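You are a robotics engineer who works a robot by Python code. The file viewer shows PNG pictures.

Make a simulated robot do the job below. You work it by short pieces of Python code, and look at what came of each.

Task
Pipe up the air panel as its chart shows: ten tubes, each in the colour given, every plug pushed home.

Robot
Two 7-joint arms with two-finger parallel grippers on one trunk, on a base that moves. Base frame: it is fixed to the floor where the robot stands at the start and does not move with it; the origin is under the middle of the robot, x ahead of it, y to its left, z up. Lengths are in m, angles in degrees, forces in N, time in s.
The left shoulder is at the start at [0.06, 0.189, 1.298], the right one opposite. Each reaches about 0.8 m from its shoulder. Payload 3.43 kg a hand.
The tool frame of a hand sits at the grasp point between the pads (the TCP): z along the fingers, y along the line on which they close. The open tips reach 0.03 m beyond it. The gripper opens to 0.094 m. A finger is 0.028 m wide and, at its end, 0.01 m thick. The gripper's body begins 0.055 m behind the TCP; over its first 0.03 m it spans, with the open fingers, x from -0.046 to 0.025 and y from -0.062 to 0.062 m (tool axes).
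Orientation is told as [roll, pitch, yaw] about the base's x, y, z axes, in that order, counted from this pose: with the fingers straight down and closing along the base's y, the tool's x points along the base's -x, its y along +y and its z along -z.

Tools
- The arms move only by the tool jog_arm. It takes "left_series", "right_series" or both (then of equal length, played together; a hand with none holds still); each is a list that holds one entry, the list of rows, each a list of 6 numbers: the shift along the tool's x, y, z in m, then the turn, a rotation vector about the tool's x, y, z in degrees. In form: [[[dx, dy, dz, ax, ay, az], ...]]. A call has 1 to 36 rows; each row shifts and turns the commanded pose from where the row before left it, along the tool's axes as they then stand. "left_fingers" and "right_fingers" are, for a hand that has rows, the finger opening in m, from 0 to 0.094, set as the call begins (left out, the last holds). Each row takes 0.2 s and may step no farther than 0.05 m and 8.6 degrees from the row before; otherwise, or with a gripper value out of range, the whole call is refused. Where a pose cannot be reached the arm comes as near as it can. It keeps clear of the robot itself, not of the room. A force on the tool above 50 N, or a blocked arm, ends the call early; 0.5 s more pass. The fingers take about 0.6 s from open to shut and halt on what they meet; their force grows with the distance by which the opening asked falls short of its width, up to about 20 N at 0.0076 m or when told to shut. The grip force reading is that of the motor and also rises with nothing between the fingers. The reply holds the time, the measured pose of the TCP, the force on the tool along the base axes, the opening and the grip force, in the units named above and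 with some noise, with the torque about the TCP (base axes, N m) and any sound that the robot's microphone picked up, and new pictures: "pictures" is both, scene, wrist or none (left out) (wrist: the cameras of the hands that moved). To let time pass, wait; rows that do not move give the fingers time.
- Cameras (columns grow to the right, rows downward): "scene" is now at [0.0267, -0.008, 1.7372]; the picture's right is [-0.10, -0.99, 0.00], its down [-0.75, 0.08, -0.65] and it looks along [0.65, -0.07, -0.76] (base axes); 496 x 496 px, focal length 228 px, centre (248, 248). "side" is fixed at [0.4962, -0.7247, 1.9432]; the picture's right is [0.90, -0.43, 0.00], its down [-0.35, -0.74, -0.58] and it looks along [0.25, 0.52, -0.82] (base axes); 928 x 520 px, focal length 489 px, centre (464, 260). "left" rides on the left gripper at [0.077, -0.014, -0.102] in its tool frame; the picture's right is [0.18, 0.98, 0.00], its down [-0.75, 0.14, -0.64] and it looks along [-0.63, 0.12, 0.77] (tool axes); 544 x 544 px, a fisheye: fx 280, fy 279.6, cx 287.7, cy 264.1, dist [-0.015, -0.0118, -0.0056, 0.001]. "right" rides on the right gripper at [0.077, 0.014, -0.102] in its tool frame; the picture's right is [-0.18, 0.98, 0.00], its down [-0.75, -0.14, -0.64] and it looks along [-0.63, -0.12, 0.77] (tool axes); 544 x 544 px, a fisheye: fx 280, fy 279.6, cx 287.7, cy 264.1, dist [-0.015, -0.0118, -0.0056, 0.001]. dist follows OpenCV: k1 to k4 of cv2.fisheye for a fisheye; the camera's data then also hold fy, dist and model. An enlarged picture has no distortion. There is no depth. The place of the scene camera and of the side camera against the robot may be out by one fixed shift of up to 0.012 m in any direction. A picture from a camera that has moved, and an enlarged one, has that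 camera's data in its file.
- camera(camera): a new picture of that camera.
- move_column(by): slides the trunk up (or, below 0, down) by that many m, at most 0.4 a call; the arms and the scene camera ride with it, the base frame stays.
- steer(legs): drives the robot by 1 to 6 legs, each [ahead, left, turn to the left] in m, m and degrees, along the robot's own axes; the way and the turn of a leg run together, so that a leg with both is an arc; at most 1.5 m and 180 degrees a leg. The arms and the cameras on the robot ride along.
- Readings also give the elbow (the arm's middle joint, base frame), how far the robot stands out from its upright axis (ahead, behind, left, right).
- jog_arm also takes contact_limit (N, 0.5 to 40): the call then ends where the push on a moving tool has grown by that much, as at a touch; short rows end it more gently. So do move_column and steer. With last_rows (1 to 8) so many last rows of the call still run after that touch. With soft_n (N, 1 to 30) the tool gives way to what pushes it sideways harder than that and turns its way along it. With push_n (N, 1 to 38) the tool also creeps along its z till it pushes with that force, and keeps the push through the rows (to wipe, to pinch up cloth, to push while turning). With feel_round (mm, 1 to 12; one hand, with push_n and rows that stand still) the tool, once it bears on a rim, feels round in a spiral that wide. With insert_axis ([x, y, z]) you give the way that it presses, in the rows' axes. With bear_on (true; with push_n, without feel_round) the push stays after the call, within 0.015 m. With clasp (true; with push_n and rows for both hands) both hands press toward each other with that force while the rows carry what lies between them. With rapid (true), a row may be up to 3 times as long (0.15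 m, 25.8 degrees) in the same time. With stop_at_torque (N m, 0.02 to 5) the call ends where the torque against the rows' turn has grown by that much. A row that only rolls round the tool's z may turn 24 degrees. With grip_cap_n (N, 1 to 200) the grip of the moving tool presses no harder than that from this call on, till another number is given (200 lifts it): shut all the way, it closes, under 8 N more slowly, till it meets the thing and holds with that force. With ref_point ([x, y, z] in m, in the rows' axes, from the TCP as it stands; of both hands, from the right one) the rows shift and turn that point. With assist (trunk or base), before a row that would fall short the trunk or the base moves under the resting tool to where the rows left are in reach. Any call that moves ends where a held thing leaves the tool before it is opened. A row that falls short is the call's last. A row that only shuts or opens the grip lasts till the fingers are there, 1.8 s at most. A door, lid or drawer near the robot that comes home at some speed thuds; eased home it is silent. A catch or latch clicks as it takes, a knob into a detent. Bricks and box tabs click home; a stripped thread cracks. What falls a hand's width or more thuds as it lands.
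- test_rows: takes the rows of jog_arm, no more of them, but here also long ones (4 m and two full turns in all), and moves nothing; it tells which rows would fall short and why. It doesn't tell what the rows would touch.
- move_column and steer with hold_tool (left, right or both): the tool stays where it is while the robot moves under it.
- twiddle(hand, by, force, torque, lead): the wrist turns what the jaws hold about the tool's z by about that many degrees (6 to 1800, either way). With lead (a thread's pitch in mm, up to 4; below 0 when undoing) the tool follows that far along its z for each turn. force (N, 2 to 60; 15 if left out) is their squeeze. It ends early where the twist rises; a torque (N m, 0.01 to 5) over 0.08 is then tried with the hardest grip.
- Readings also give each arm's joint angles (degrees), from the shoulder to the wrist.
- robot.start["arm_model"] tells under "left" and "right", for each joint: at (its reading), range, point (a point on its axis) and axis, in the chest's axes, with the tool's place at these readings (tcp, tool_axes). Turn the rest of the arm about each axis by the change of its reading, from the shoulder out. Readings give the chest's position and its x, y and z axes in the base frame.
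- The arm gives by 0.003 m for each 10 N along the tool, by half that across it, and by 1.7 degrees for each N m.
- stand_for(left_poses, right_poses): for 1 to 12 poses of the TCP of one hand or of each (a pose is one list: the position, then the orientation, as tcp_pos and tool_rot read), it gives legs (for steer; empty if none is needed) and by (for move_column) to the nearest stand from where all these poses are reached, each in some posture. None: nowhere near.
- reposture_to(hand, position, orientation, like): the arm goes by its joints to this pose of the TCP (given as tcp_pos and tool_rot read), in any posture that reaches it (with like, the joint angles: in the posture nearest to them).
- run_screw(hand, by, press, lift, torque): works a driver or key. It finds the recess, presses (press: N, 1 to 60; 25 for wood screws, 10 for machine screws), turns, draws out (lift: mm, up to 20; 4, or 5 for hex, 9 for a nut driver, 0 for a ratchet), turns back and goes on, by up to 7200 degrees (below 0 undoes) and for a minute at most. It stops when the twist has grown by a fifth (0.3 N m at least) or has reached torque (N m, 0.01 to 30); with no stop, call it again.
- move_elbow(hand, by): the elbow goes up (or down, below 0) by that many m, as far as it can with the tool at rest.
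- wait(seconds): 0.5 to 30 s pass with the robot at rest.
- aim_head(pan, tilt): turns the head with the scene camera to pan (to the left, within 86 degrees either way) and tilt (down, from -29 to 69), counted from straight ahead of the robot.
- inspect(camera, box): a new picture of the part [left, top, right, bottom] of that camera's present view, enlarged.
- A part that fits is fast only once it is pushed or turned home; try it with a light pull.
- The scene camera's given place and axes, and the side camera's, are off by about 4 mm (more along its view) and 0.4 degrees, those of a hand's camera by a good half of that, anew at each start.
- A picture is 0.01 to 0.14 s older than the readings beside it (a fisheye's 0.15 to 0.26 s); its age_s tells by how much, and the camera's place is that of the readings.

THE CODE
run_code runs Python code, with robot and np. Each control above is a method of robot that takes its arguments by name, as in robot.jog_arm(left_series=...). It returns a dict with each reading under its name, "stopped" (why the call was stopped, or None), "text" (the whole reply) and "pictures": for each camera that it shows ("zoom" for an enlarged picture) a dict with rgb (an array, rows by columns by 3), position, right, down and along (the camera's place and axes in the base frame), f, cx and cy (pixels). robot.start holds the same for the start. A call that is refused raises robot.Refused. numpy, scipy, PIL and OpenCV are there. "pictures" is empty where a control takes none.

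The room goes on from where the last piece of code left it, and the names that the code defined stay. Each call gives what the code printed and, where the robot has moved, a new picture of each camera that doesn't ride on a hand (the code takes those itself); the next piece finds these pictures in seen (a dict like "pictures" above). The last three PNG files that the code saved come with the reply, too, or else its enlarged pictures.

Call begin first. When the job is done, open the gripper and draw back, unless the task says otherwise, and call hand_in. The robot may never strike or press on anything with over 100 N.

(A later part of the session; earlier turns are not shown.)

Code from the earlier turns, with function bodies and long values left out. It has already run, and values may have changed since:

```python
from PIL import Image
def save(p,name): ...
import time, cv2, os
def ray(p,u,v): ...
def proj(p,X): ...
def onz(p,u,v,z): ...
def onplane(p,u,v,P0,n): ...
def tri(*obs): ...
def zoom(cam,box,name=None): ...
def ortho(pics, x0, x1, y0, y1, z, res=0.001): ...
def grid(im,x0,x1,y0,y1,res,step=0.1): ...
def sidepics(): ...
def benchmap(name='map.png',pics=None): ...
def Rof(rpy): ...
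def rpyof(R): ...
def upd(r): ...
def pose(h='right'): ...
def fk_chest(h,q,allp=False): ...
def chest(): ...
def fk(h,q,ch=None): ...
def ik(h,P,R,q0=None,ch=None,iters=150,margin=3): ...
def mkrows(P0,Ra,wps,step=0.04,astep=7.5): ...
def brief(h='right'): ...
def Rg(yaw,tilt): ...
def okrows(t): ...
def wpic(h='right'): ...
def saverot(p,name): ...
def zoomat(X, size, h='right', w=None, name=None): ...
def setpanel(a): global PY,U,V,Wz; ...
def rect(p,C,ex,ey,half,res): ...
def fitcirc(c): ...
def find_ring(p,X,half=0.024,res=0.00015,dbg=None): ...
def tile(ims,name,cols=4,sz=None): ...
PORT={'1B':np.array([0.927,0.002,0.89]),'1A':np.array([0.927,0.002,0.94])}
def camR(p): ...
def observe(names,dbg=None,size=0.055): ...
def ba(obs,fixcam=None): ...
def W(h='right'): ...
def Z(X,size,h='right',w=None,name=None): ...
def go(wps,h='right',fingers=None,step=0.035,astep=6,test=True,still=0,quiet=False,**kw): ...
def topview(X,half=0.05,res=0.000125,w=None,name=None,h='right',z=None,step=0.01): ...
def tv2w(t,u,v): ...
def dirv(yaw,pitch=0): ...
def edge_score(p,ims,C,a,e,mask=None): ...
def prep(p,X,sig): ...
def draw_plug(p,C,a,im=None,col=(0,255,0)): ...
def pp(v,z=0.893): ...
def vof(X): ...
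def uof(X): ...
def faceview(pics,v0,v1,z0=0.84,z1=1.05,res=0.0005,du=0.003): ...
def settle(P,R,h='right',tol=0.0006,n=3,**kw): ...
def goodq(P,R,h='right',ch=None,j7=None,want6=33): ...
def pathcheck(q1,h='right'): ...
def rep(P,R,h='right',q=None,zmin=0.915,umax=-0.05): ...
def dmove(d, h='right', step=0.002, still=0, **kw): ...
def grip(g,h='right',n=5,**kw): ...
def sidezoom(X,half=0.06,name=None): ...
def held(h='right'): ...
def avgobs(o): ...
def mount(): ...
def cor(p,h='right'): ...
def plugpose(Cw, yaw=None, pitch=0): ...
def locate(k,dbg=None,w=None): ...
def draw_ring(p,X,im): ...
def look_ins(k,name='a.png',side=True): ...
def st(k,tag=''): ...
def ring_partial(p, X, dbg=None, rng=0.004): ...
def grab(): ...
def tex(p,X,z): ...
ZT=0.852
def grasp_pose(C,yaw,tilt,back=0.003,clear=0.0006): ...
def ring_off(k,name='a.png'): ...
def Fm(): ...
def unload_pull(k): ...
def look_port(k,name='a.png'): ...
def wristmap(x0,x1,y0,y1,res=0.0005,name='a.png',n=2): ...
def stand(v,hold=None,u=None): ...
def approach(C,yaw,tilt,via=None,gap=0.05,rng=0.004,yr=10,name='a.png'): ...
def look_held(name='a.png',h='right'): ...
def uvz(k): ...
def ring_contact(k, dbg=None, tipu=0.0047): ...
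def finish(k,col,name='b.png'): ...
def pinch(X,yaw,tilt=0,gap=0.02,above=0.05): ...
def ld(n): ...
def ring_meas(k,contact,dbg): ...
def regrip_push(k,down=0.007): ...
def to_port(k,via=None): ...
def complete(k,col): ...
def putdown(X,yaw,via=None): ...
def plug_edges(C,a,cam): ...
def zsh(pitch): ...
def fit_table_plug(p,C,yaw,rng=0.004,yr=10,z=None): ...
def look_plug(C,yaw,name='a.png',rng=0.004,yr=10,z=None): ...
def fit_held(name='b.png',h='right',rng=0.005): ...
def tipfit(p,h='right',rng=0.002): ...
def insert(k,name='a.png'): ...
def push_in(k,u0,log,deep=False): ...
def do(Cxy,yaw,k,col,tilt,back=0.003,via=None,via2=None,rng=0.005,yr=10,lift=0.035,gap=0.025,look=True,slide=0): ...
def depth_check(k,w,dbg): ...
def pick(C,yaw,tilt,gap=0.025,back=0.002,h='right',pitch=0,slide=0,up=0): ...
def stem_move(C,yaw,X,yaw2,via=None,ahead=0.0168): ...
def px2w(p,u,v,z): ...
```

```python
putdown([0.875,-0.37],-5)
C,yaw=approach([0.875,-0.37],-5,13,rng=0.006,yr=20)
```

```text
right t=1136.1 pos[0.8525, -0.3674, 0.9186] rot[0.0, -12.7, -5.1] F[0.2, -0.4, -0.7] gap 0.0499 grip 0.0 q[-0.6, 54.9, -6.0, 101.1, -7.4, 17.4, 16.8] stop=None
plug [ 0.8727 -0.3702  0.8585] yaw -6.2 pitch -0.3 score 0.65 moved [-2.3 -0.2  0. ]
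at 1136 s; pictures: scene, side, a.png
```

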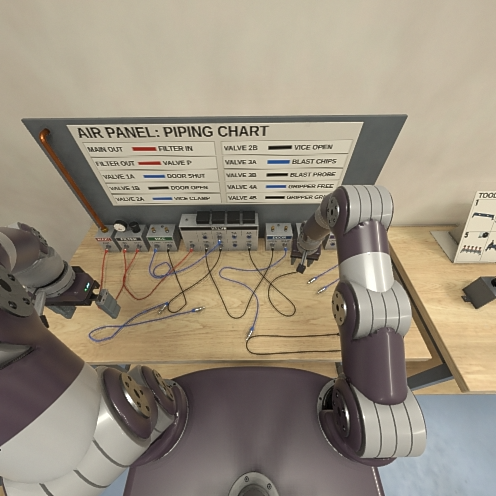

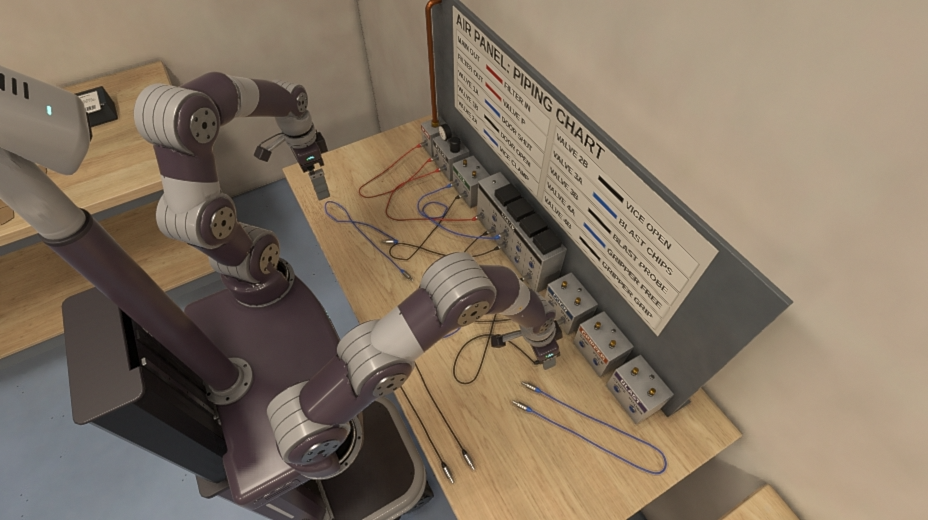

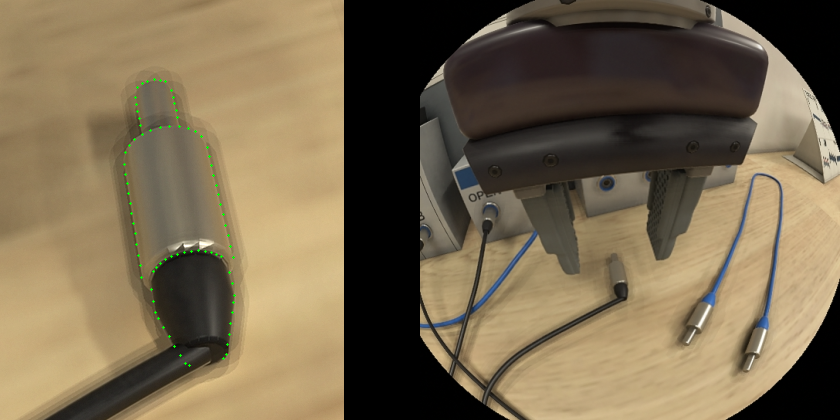

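```python
print(do(None,None,'GRIP','black',13,back=0.003,look=False))
```

```text
touch True dz vs plan -1.3 xy err [-2.9  0.9]
grip 0.0118 20.1
held: shift 1.0 mm pitch -0.5 score 0.62 tilt 13.5; shoulder ahead of finger corner 5.0, of box -5.3
right t=1146.6 pos[0.9099, -0.3913, 0.9159] rot[0.1, -13.6, 4.7] F[0.5, -0.2, -0.8] gap 0.0118 grip 19.8 q[3.7, 62.9, -8.2, 85.7, 2.5, 26.0, -6.3] stop=None
   standoff needed v,z 3.7 -2.1 (ring score 19, ring-map 1.3 -1.6, tip dz [-0.1  0.1])
   standoff needed v,z 0.1 -0.5 (ring score 35, ring-map 2.1 -2.1, tip dz [0.  0.1])
touch uvz [-13.5   1.6  -1.9]
-13.4:[-5, 0, 1] flat
   contact needed v,z 0.3 3.8 (ring score 42, ring-map 1.4 1.2, tip dz [0.  0.2])
touch uvz [-11.    2.1   0.3]
-10.8:[-4, 0, -2] -8.9:[-3, 1, -2] -5.7:[-4, 0, -1] -5.3:[-6, 0, -2] -3.8:[-8, -1, -1] -5.0:[-10, 0, 1] -4.5:[-11, 0, 0] -1.0:[-11, -1, -1] snap snap
m seat uvz [-0.9  2.7  0.2] F [-10.1  -0.3  -1.1] M [-0.06, 0.28, -0.03] gap 0.0118 [] 
m pull uvz [-0.8  2.6  0.3] F [ 4.6  0.5 -4.1] M [0.0, 0.01, 0.03] gap 0.0118 [] 
DONE {'DOPEN': 'black', '1B': 'black', '2B': 'black', 'VOPEN': 'black', 'FOUT': 'red', 'MAIN': 'red', 'P': 'red', 'FIN': 'red', 'SHUT': 'blue', '2A': 'blue', 'CLAMP': 'blue', '4B': 'black', 'GRIP': 'black'}
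True
at 1175 s; pictures: scene, side, c.png, a.png, b.png
```

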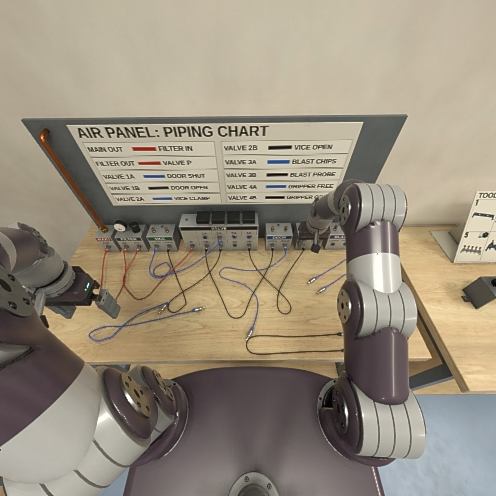

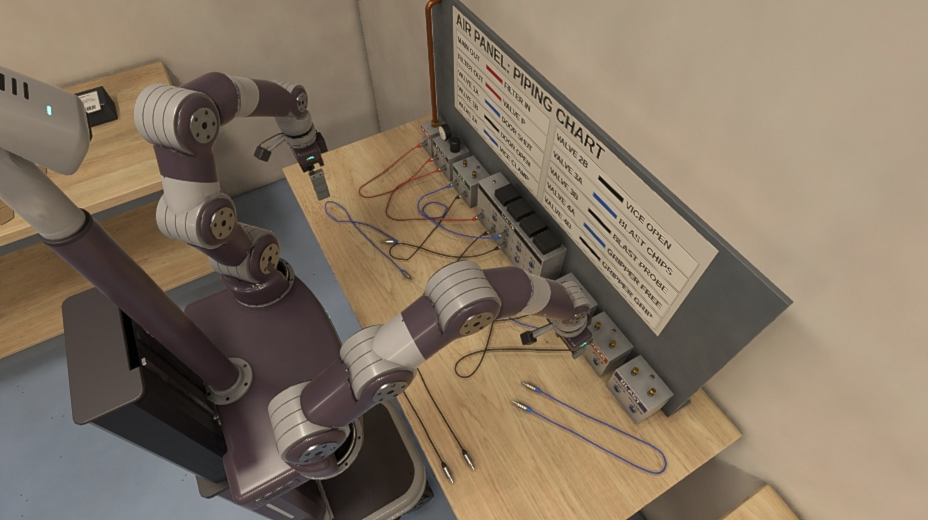

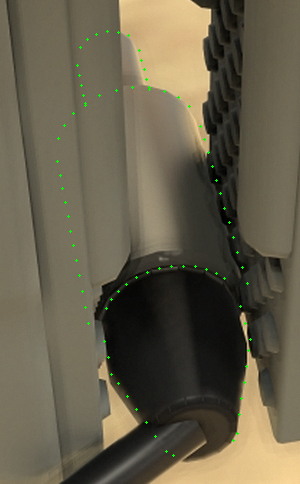

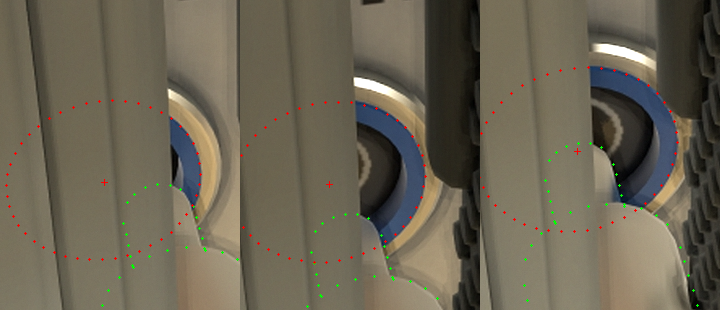

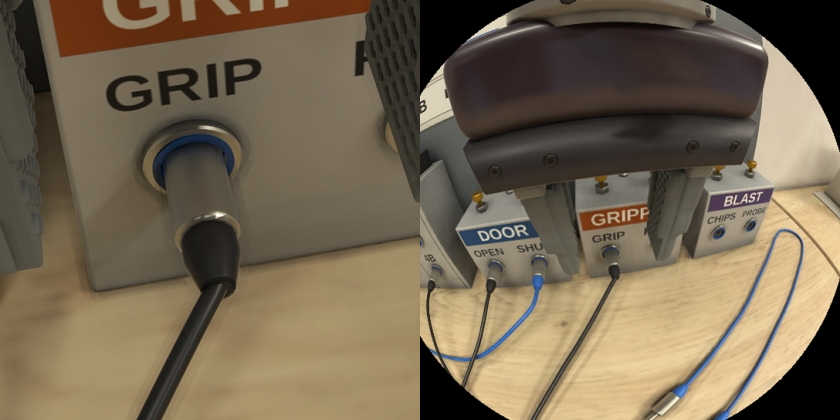

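```python
for k in ('FREE','CHIPS','PROBE'): PORT[k]=PORT[k]-U*0.0012+V*0.0015
go((np.array([0.84,-0.40,0.99]),Rg(5,8)))
C,yaw=approach([0.758,-0.436],130,16,via=[(np.array([0.79,-0.43,0.99]),Rg(70,8))],rng=0.006)
```

```text
right t=1176.3 pos[0.8423, -0.4007, 0.9923] rot[0.1, -8.3, 5.1] F[-1.0, -0.1, 0.0] gap 0.0499 grip 0.2 q[4.6, 45.2, -6.3, 100.7, 1.8, 32.1, -7.0] stop=None
right t=1181.8 pos[0.7718, -0.4544, 0.9167] rot[0.2, -16.0, 130.0] F[-0.2, 0.1, 0.9] gap 0.0499 grip 0.1 q[16.9, 52.8, 1.5, 94.0, 13.4, 45.3, -153.4] stop=None
plug [ 0.7584 -0.4342  0.8585] yaw 126.1 pitch -0.1 score 0.73 moved [0.4 1.8 0. ]
at 1182 s; pictures: scene, side, a.png
```

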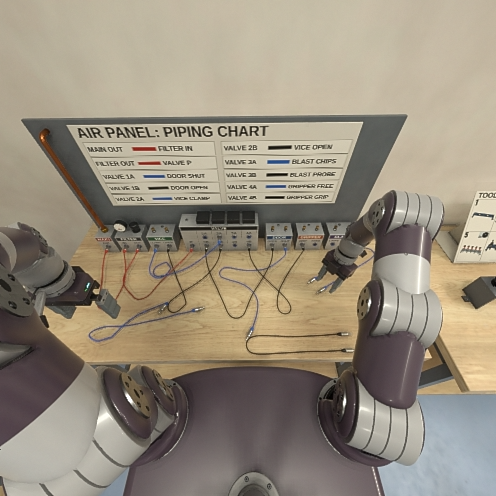

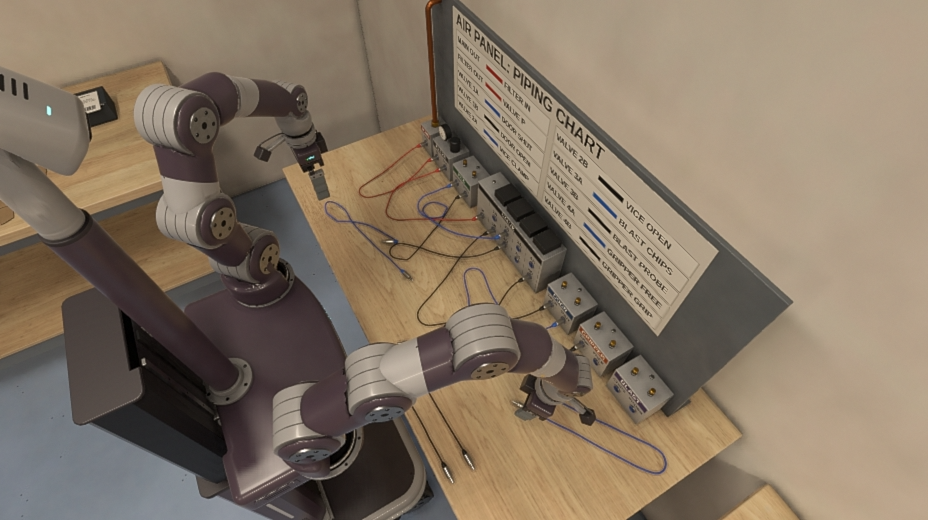

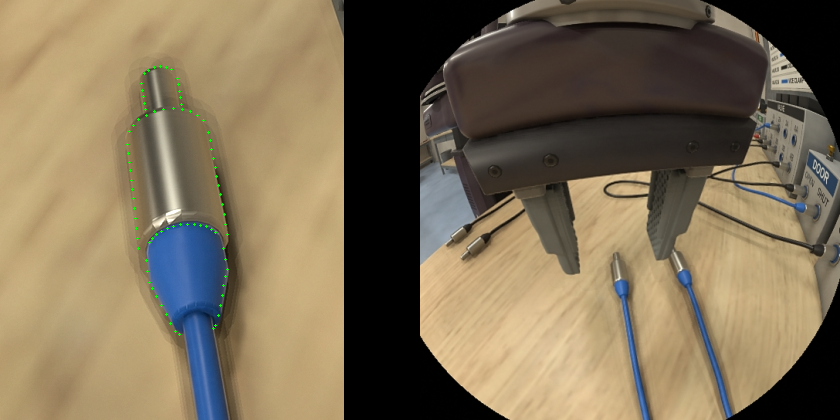

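```python
print(do(None,None,'4A','blue',16,back=0.003,look=False,via2=lambda:[plugpose([0.73,-0.36,0.93],100),plugpose([0.75,-0.26,0.95],50),plugpose([0.83,-0.18,0.95],10)]))
```

```text
touch True dz vs plan -0.9 xy err [ 0.7 -1.1]
grip 0.0118 20.2
held: shift 0.8 mm pitch -1.0 score 0.66 tilt 17.0; shoulder ahead of finger corner 3.5, of box -1.1
right t=1197.0 pos[0.8942, -0.1671, 0.9658] rot[0.1, -16.8, 4.8] F[0.5, -0.6, -0.3] gap 0.0117 grip 20.1 q[-21.9, 64.0, -13.9, 80.0, -10.4, 34.6, 29.1] stop=None
   standoff needed v,z -2.1 -0.8 (ring score 34, ring-map -2.3 -0.9, tip dz [0.1 0. ])
   standoff needed v,z -0.6 -0.2 (ring score 40, ring-map -1.9 -0.8, tip dz [0.1 0. ])
touch uvz [-7.9 -0.6 -1. ]
-7.5:[-2, 0, 0] -6.5:[-4, 0, 1] -4.9:[-4, 1, 1] -4.7:[-5, 2, 0] -2.6:[-8, 3, 0] -1.6:[-10, 1, 1] -1.5:[-13, 0, 1] 1.8:[-10, 0, 1] snap snap
m seat uvz [ 2.5 -1.9 -0.5] F [-11.9   0.2   0.6] M [-0.05, 0.3, 0.03] gap 0.0117 [] 
m pull uvz [ 2.5 -1.8 -0.6] F [ 4.4  0.4 -0.8] M [0.02, -0.04, -0.03] gap 0.0117 [] 
DONE {'DOPEN': 'black', '1B': 'black', '2B': 'black', 'VOPEN': 'black', 'FOUT': 'red', 'MAIN': 'red', 'P': 'red', 'FIN': 'red', 'SHUT': 'blue', '2A': 'blue', 'CLAMP': 'blue', '4B': 'black', 'GRIP': 'black', '4A': 'blue'}
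True
at 1221 s; pictures: scene, side, c.png, a.png, b.png
```

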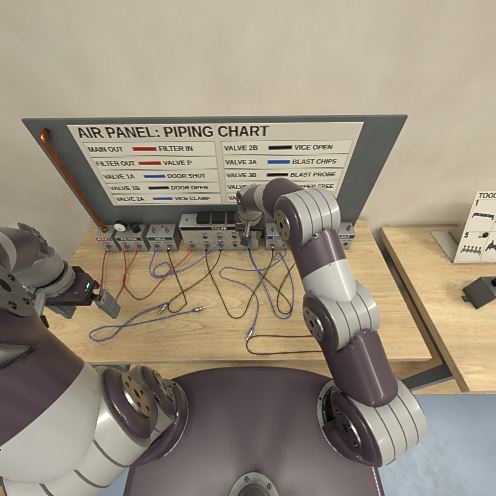

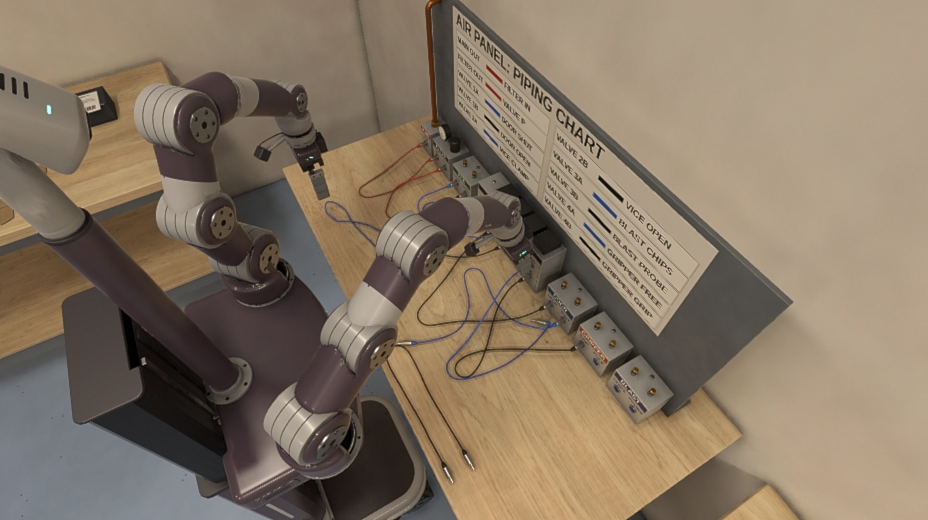

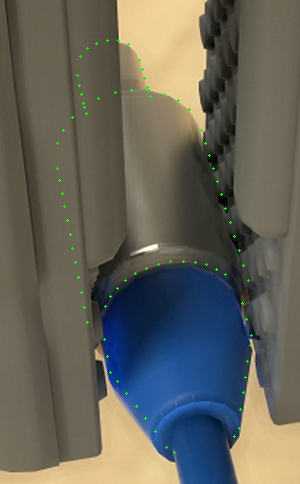

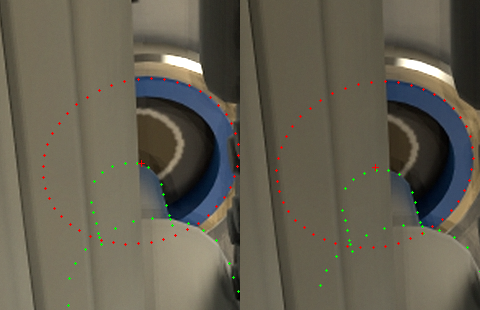

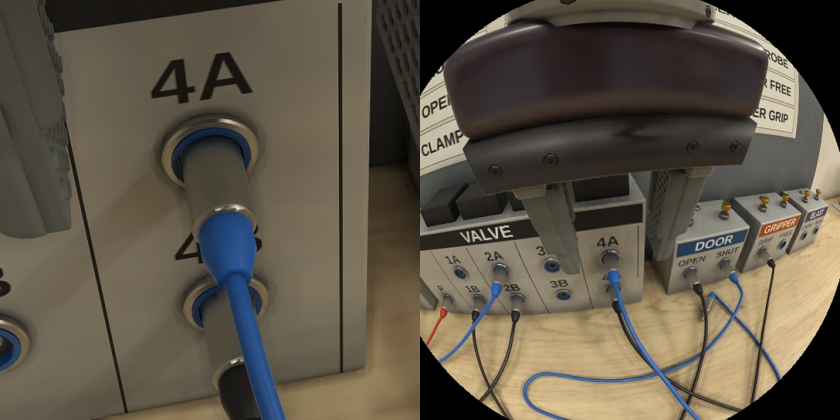

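```python
go([(np.array([0.83,-0.20,1.05]),Rg(5,8)),(np.array([0.80,-0.29,1.04]),Rg(5,0))],fingers=0.094,still=2)
pics=wristmap(0.64,0.98,-0.46,-0.10,res=0.0004,n=2)
saverot(Z([0.89,-0.28,ZT],0.16),'b.png')
```

```text
right t=1222.3 pos[0.8012, -0.2882, 1.0397] rot[0.2, -0.1, 4.8] F[0.2, 0.3, -0.4] gap 0.0936 grip 0.1 q[-10.2, 42.1, -10.6, 100.6, 0.3, 47.7, 9.2] stop=None
at 1222 s; pictures: scene, side, a.png, b.png
```

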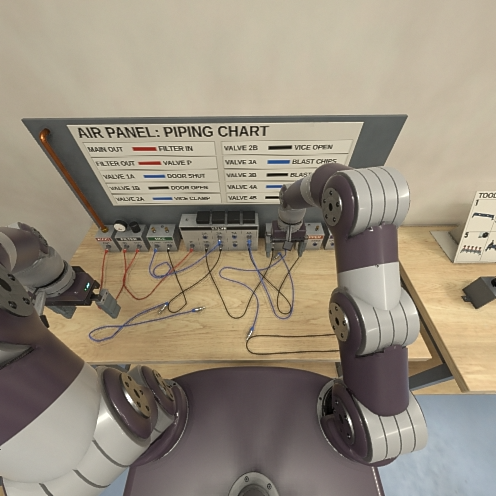

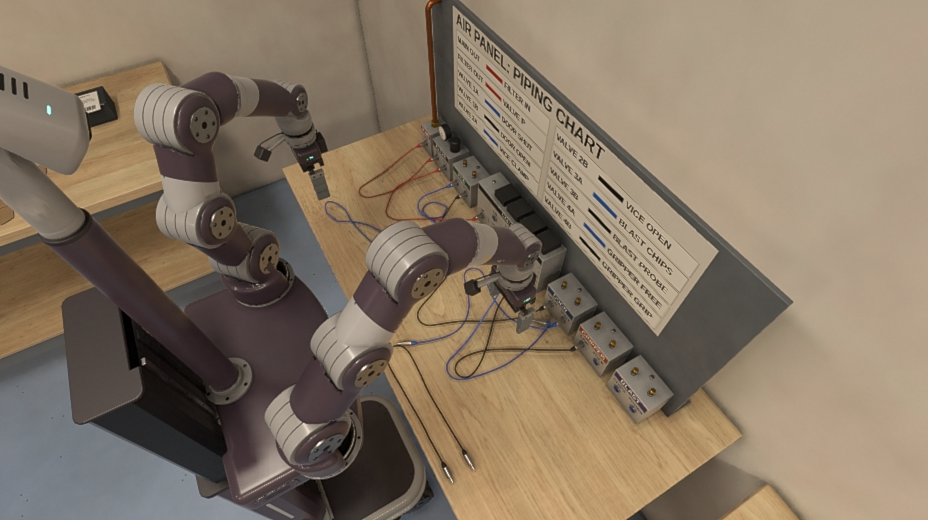

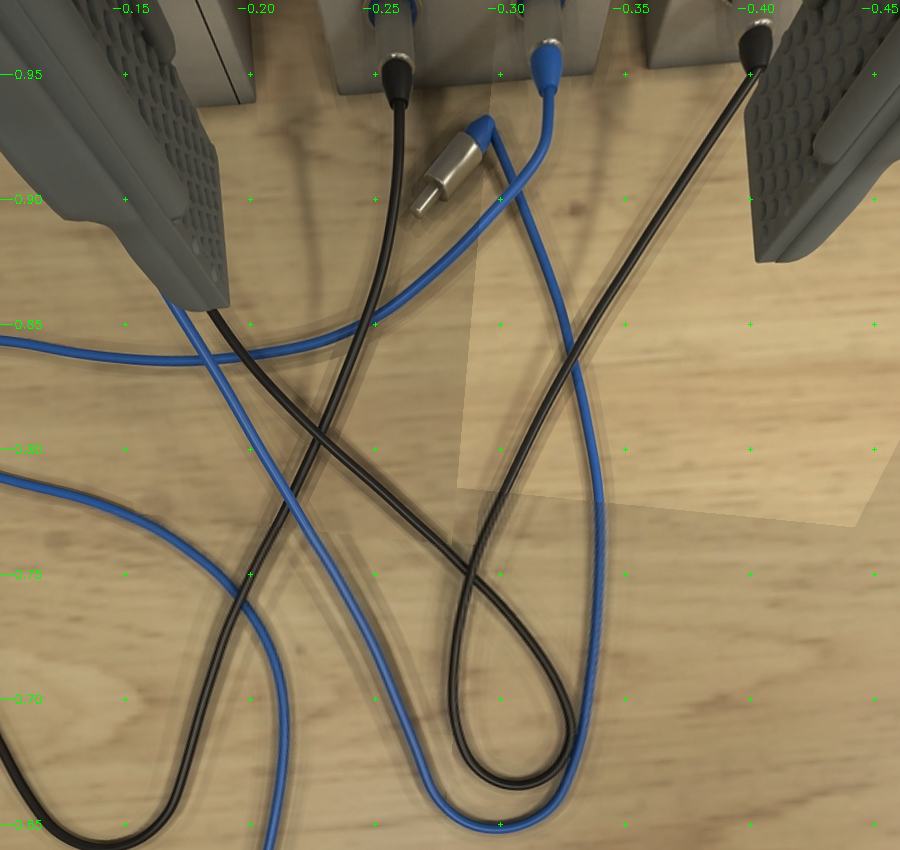

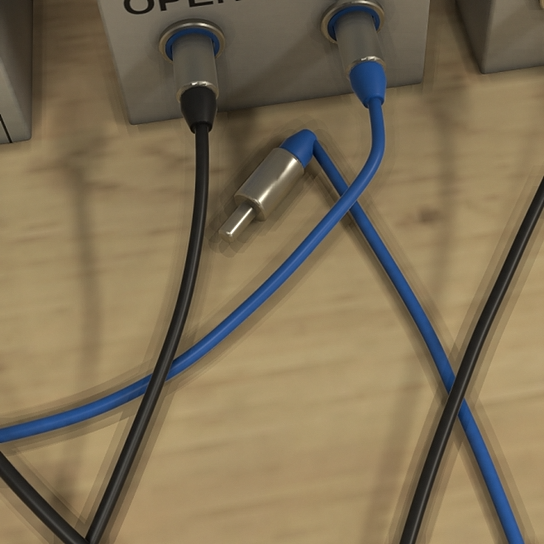

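```python
go((np.array([0.785,-0.339,0.95]),Rg(6,0)),fingers=0.03,still=2)
w=W(); p=Z([0.785,-0.339,ZT+0.003],0.10,w=w)
im=p['rgb'].copy()
for dx in (-0.014,0,0.014):
    u,v=proj(p,np.array([0.785,-0.339,ZT+0.002])+dirv(6)*dx); cv2.circle(im,(int(u),int(v)),3,(0,255,0),-1)
Image.fromarray(im[::-1,::-1]).save('a.png')
```

```text
right t=1223.5 pos[0.7838, -0.3391, 0.9519] rot[-0.1, 0.3, 6.4] F[-0.6, 0.2, 0.3] gap 0.0306 grip 0.1 q[-4.2, 46.1, -3.8, 106.4, -0.3, 31.6, 2.2] stop=None
at 1224 s; pictures: scene, side, a.png
```

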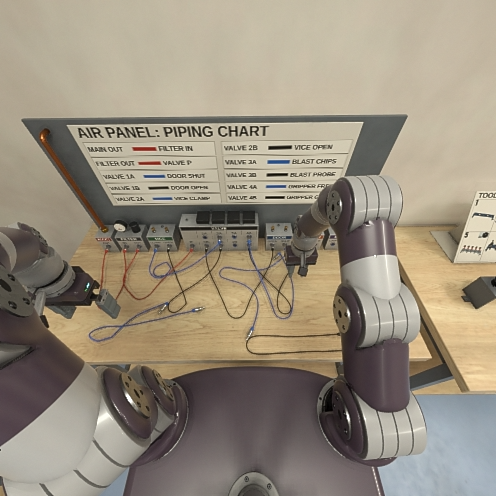

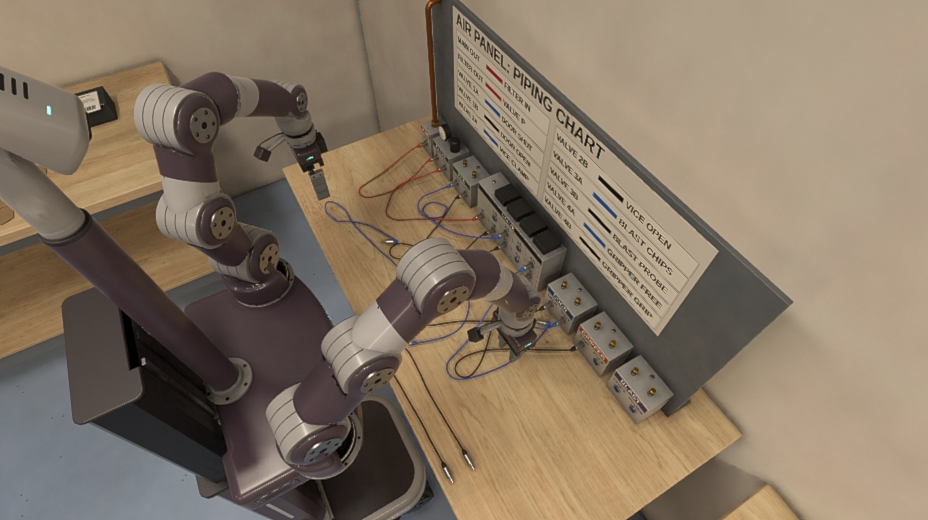

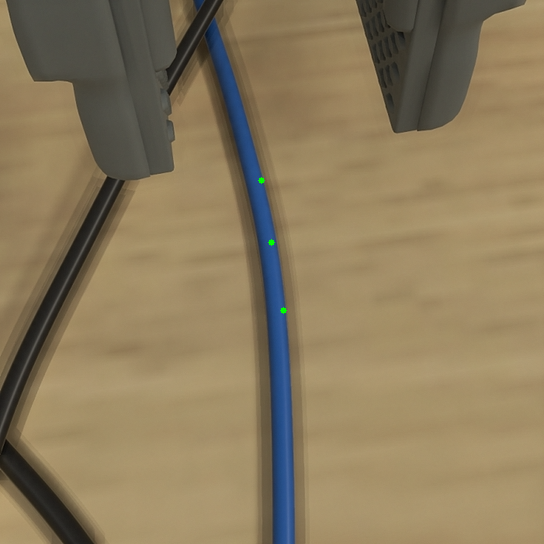

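```python
ok=pinch([0.775,-0.339],4,gap=0.015,above=0.04)
if ok:
    P,R=pose(); z=P[2]
    go([(np.array([0.75,-0.365,z+0.003]),Rg(4,0)),(np.array([0.735,-0.43,z+0.004]),Rg(-5,0))],step=0.006,contact_limit=4,still=2)
    saverot(W(),'b.png')
```

```text
touch dz 0.1 True
gap 0.0032
right t=1234.7 pos[0.7364, -0.4313, 0.8844] rot[-0.1, 0.1, -4.6] F[0.8, -1.1, 0.2] gap 0.0032 grip 19.5 q[8.8, 47.5, 4.7, 113.3, -0.6, 14.5, 0.6] stop=None
at 1235 s; pictures: scene, side, b.png
```

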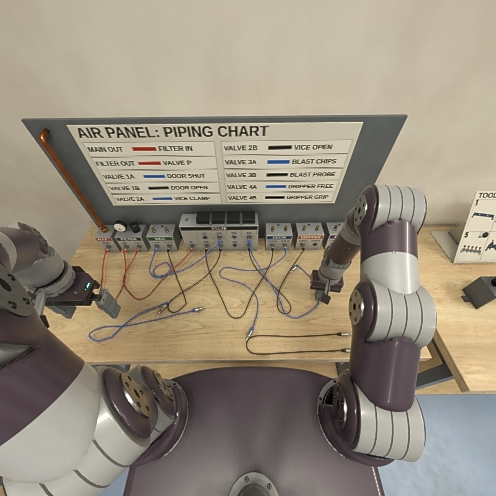

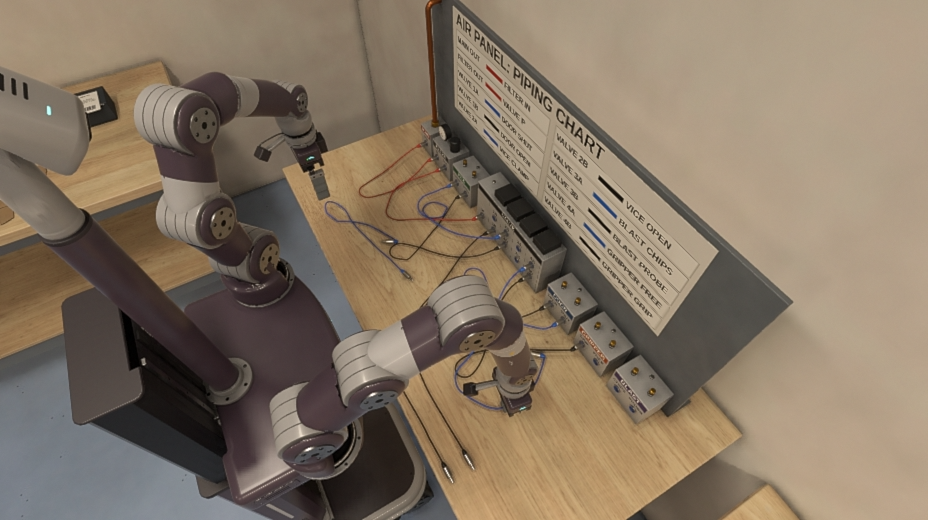

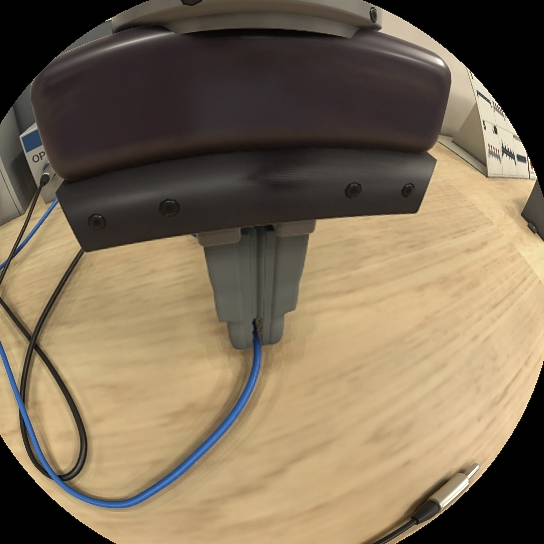

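```python
go([(np.array([0.735,-0.52,z+0.004]),Rg(-25,0))],step=0.006,contact_limit=4,still=2)
dmove([0,0,-0.002]); grip(0.02,n=4); dmove([0,0,0.06],step=0.02)
go((np.array([0.80,-0.45,1.02]),Rg(5,0)),fingers=0.094,still=2)
pics=wristmap(0.64,0.98,-0.62,-0.26,res=0.0004,n=2)
```

```text
right t=1239.0 pos[0.7343, -0.5189, 0.8849] rot[0.0, -0.2, -25.2] F[-0.4, 0.0, -0.9] gap 0.0032 grip 19.8 q[22.1, 48.9, 4.4, 109.4, -0.2, 17.0, 7.4] stop=None
right t=1243.9 pos[0.801, -0.4487, 1.0195] rot[0.2, -0.1, 5.1] F[0.0, -0.5, 0.4] gap 0.0934 grip 0.1 q[10.8, 39.9, -4.3, 101.2, 0.4, 43.2, -12.0] stop=None
at 1244 s; pictures: scene, side, a.png
```

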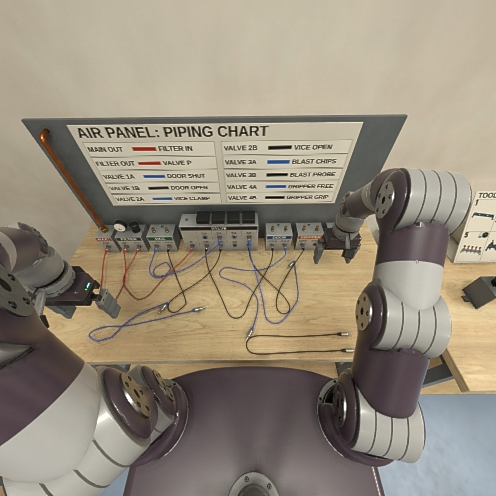

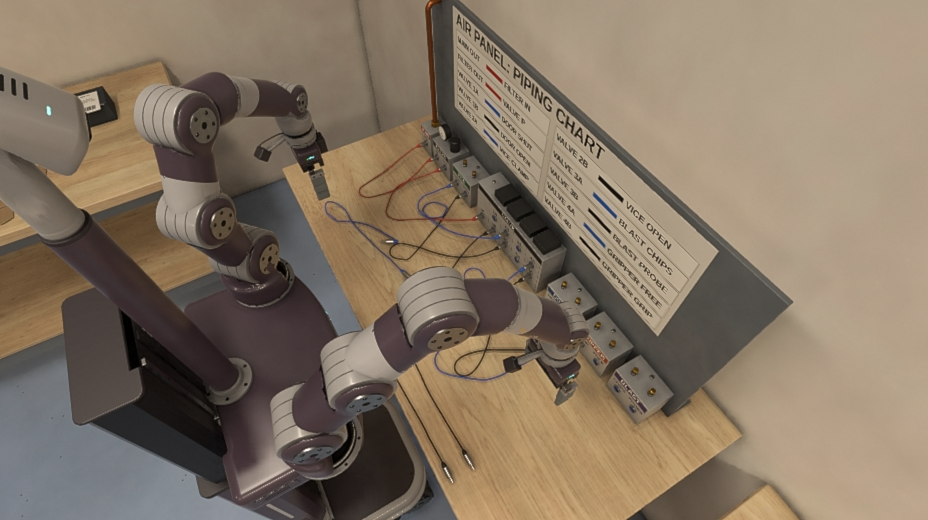

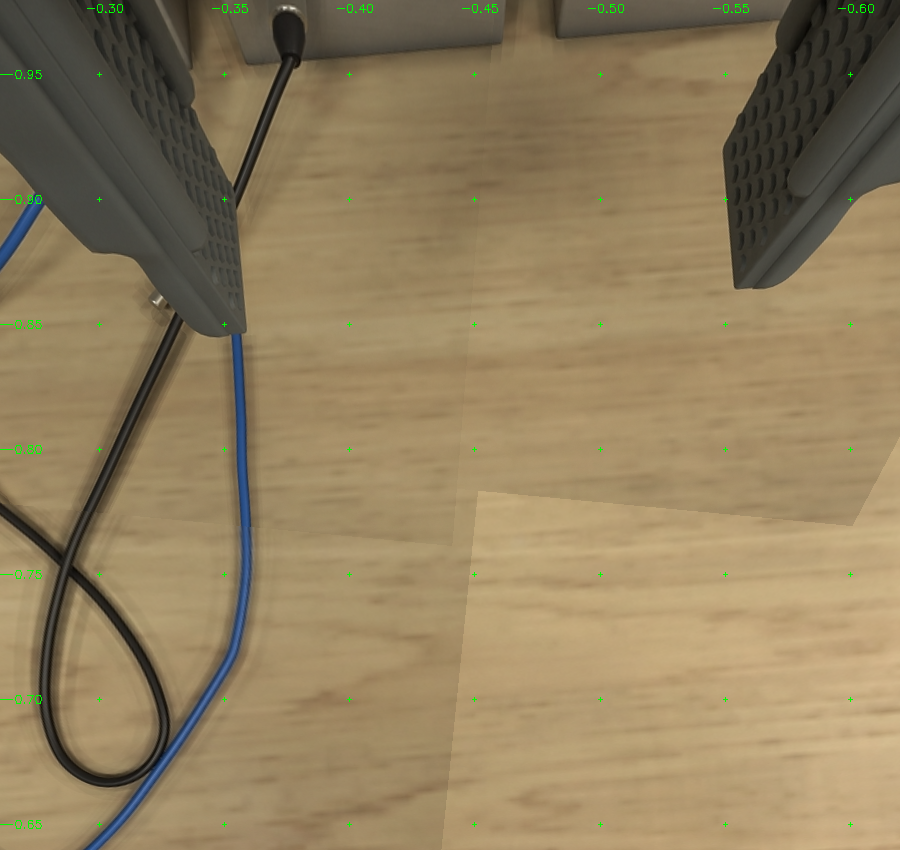

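```python
go((np.array([0.84,-0.35,0.99]),Rg(5,0)),still=2)
pics=wristmap(0.76,0.98,-0.46,-0.24,res=0.00025,n=2)
saverot(Z([0.88,-0.345,ZT],0.12),'b.png'); zoom('side',(430,280,610,420),'c.png')
```

```text
right t=1245.4 pos[0.8403, -0.3509, 0.9868] rot[-0.1, 0.1, 5.0] F[-0.2, -0.3, 0.4] gap 0.0934 grip 0.0 q[-1.9, 48.9, -4.3, 90.5, -0.3, 45.1, 1.3] stop=None
at 1245 s; pictures: scene, side, a.png, b.png, c.png
```

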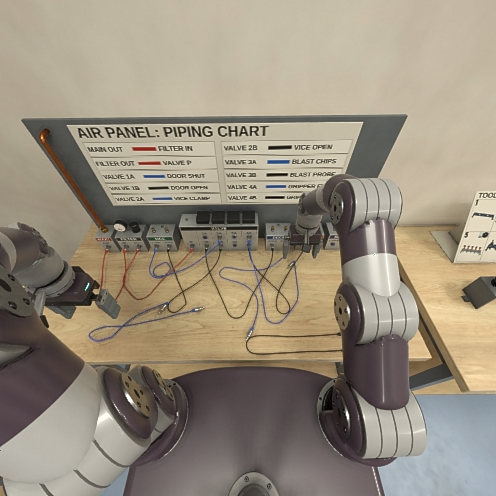

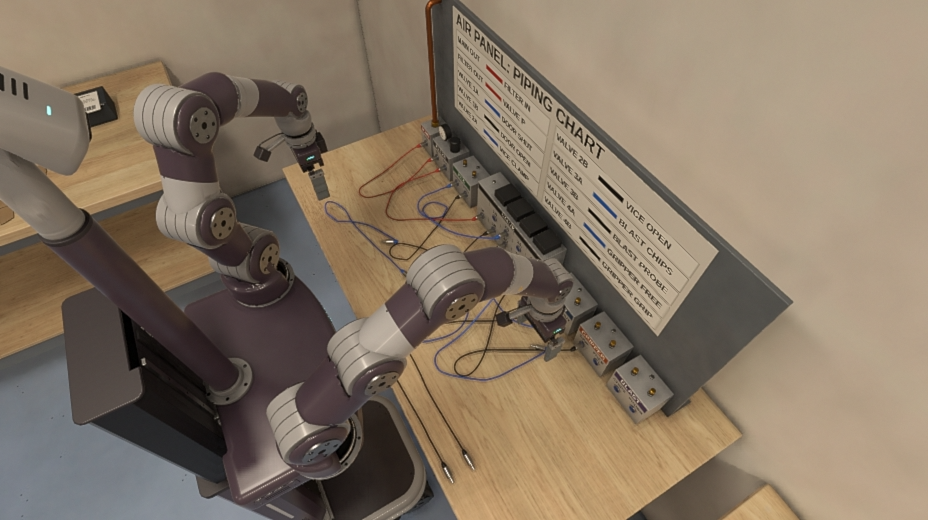

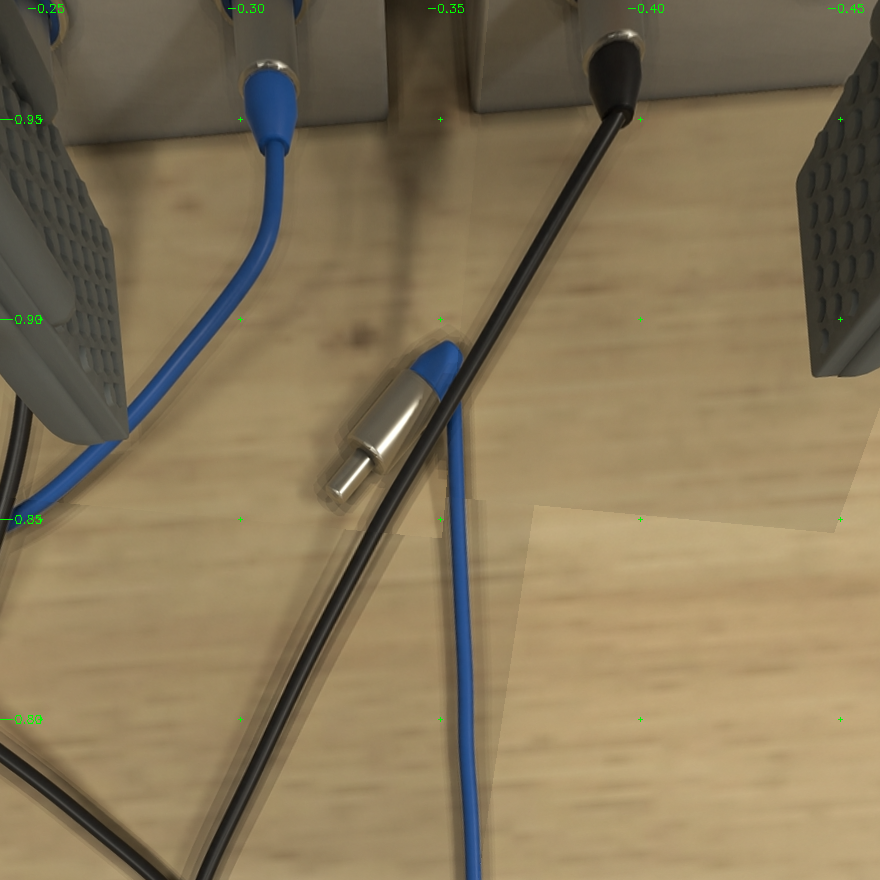

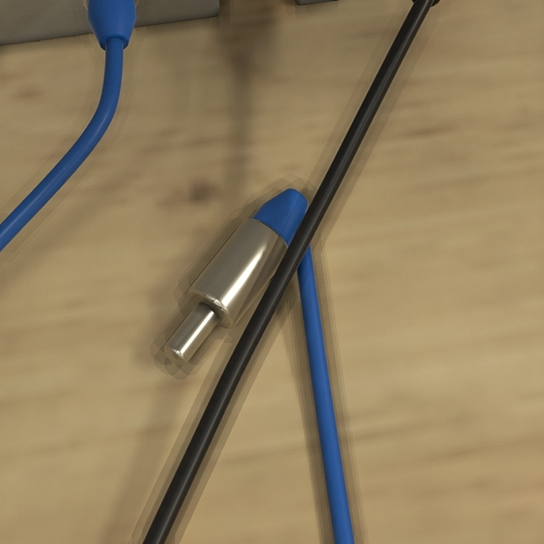

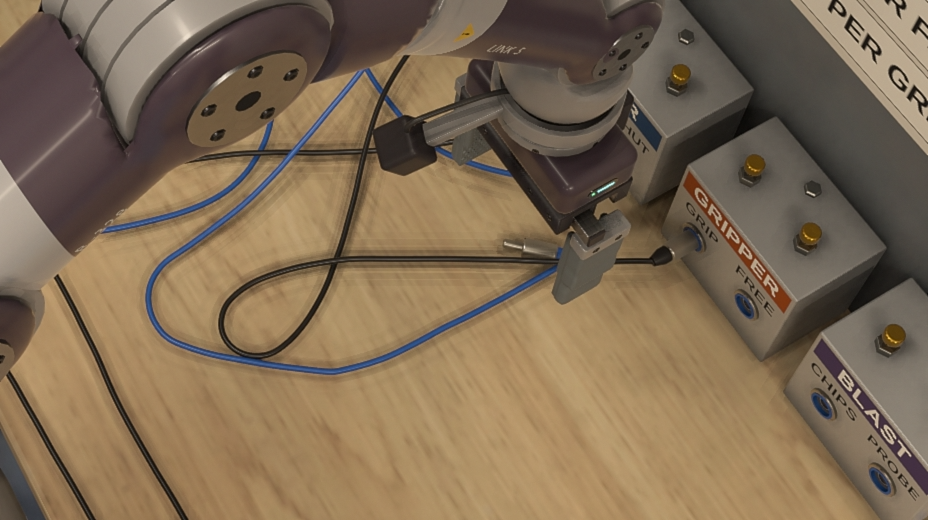

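```python
ok=pinch([0.818,-0.3555],2,gap=0.013,above=0.04)
if ok:
    P,R=pose(); z=P[2]
    go([(np.array([0.80,-0.40,z+0.002]),Rg(2,0)),(np.array([0.79,-0.45,z+0.004]),Rg(-20,0)),(np.array([0.79,-0.52,z+0.03]),Rg(-50,0)),(np.array([0.79,-0.59,z+0.03]),Rg(-80,0))],step=0.008,contact_limit=4,still=2)
    saverot(W(),'b.png'); zoom('side',(400,250,680,460),'c.png')
```

```text
touch dz -1.3 True
gap 0.0031
right t=1262.9 pos[0.7902, -0.5889, 0.9098] rot[0.0, 0.3, -79.5] F[-0.4, 0.7, -0.1] gap 0.0031 grip 19.9 q[28.5, 53.5, 3.0, 89.5, 0.5, 34.0, 54.8] stop=None
at 1263 s; pictures: scene, side, b.png, c.png
```

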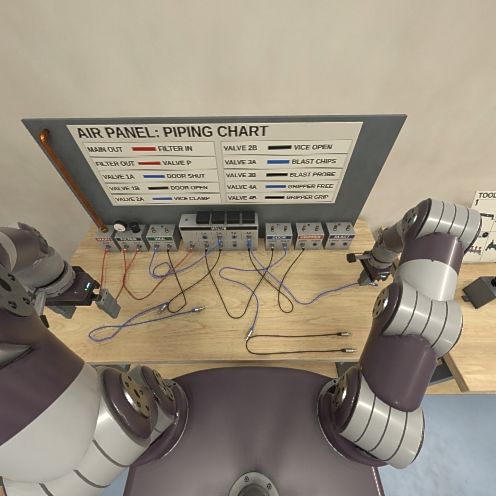

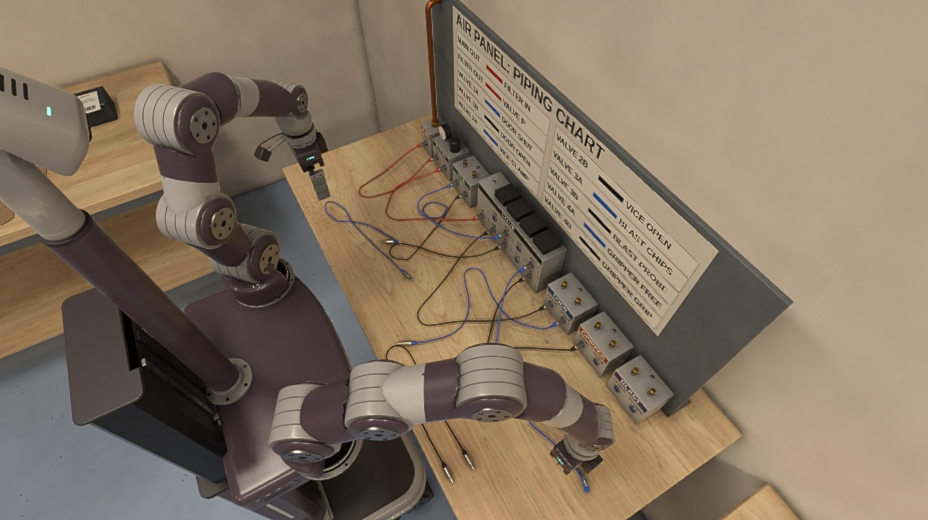

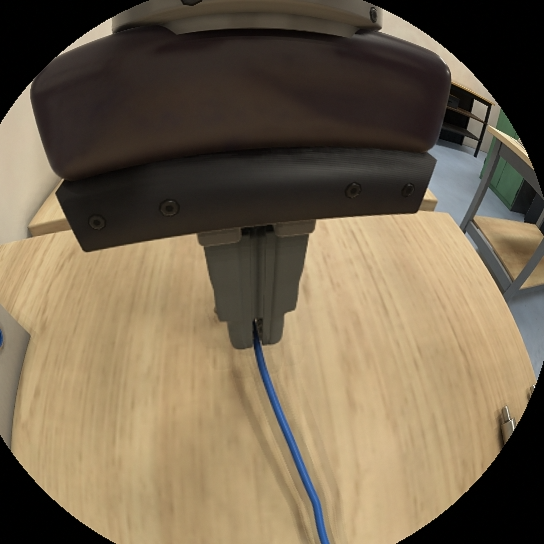

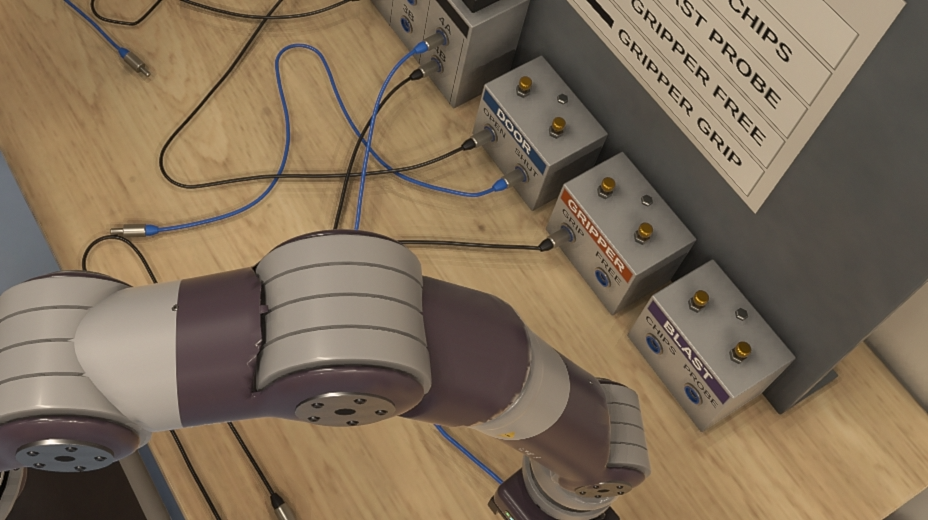

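```python
go([(np.array([0.79,-0.625,z+0.045]),Rg(-80,0))],step=0.006,contact_limit=3,still=2)
zoom('side',(540,420,660,520),'c.png'); zoom('scene',(230,220,430,350),'a.png')
```

```text
right t=1266.0 pos[0.7893, -0.6248, 0.9246] rot[0.3, 0.0, -80.3] F[0.4, 0.2, -0.7] gap 0.0031 grip 20.1 q[32.4, 53.8, 1.5, 86.5, 0.3, 37.8, 52.0] stop=None
at 1266 s; pictures: scene, side, c.png, a.png
```

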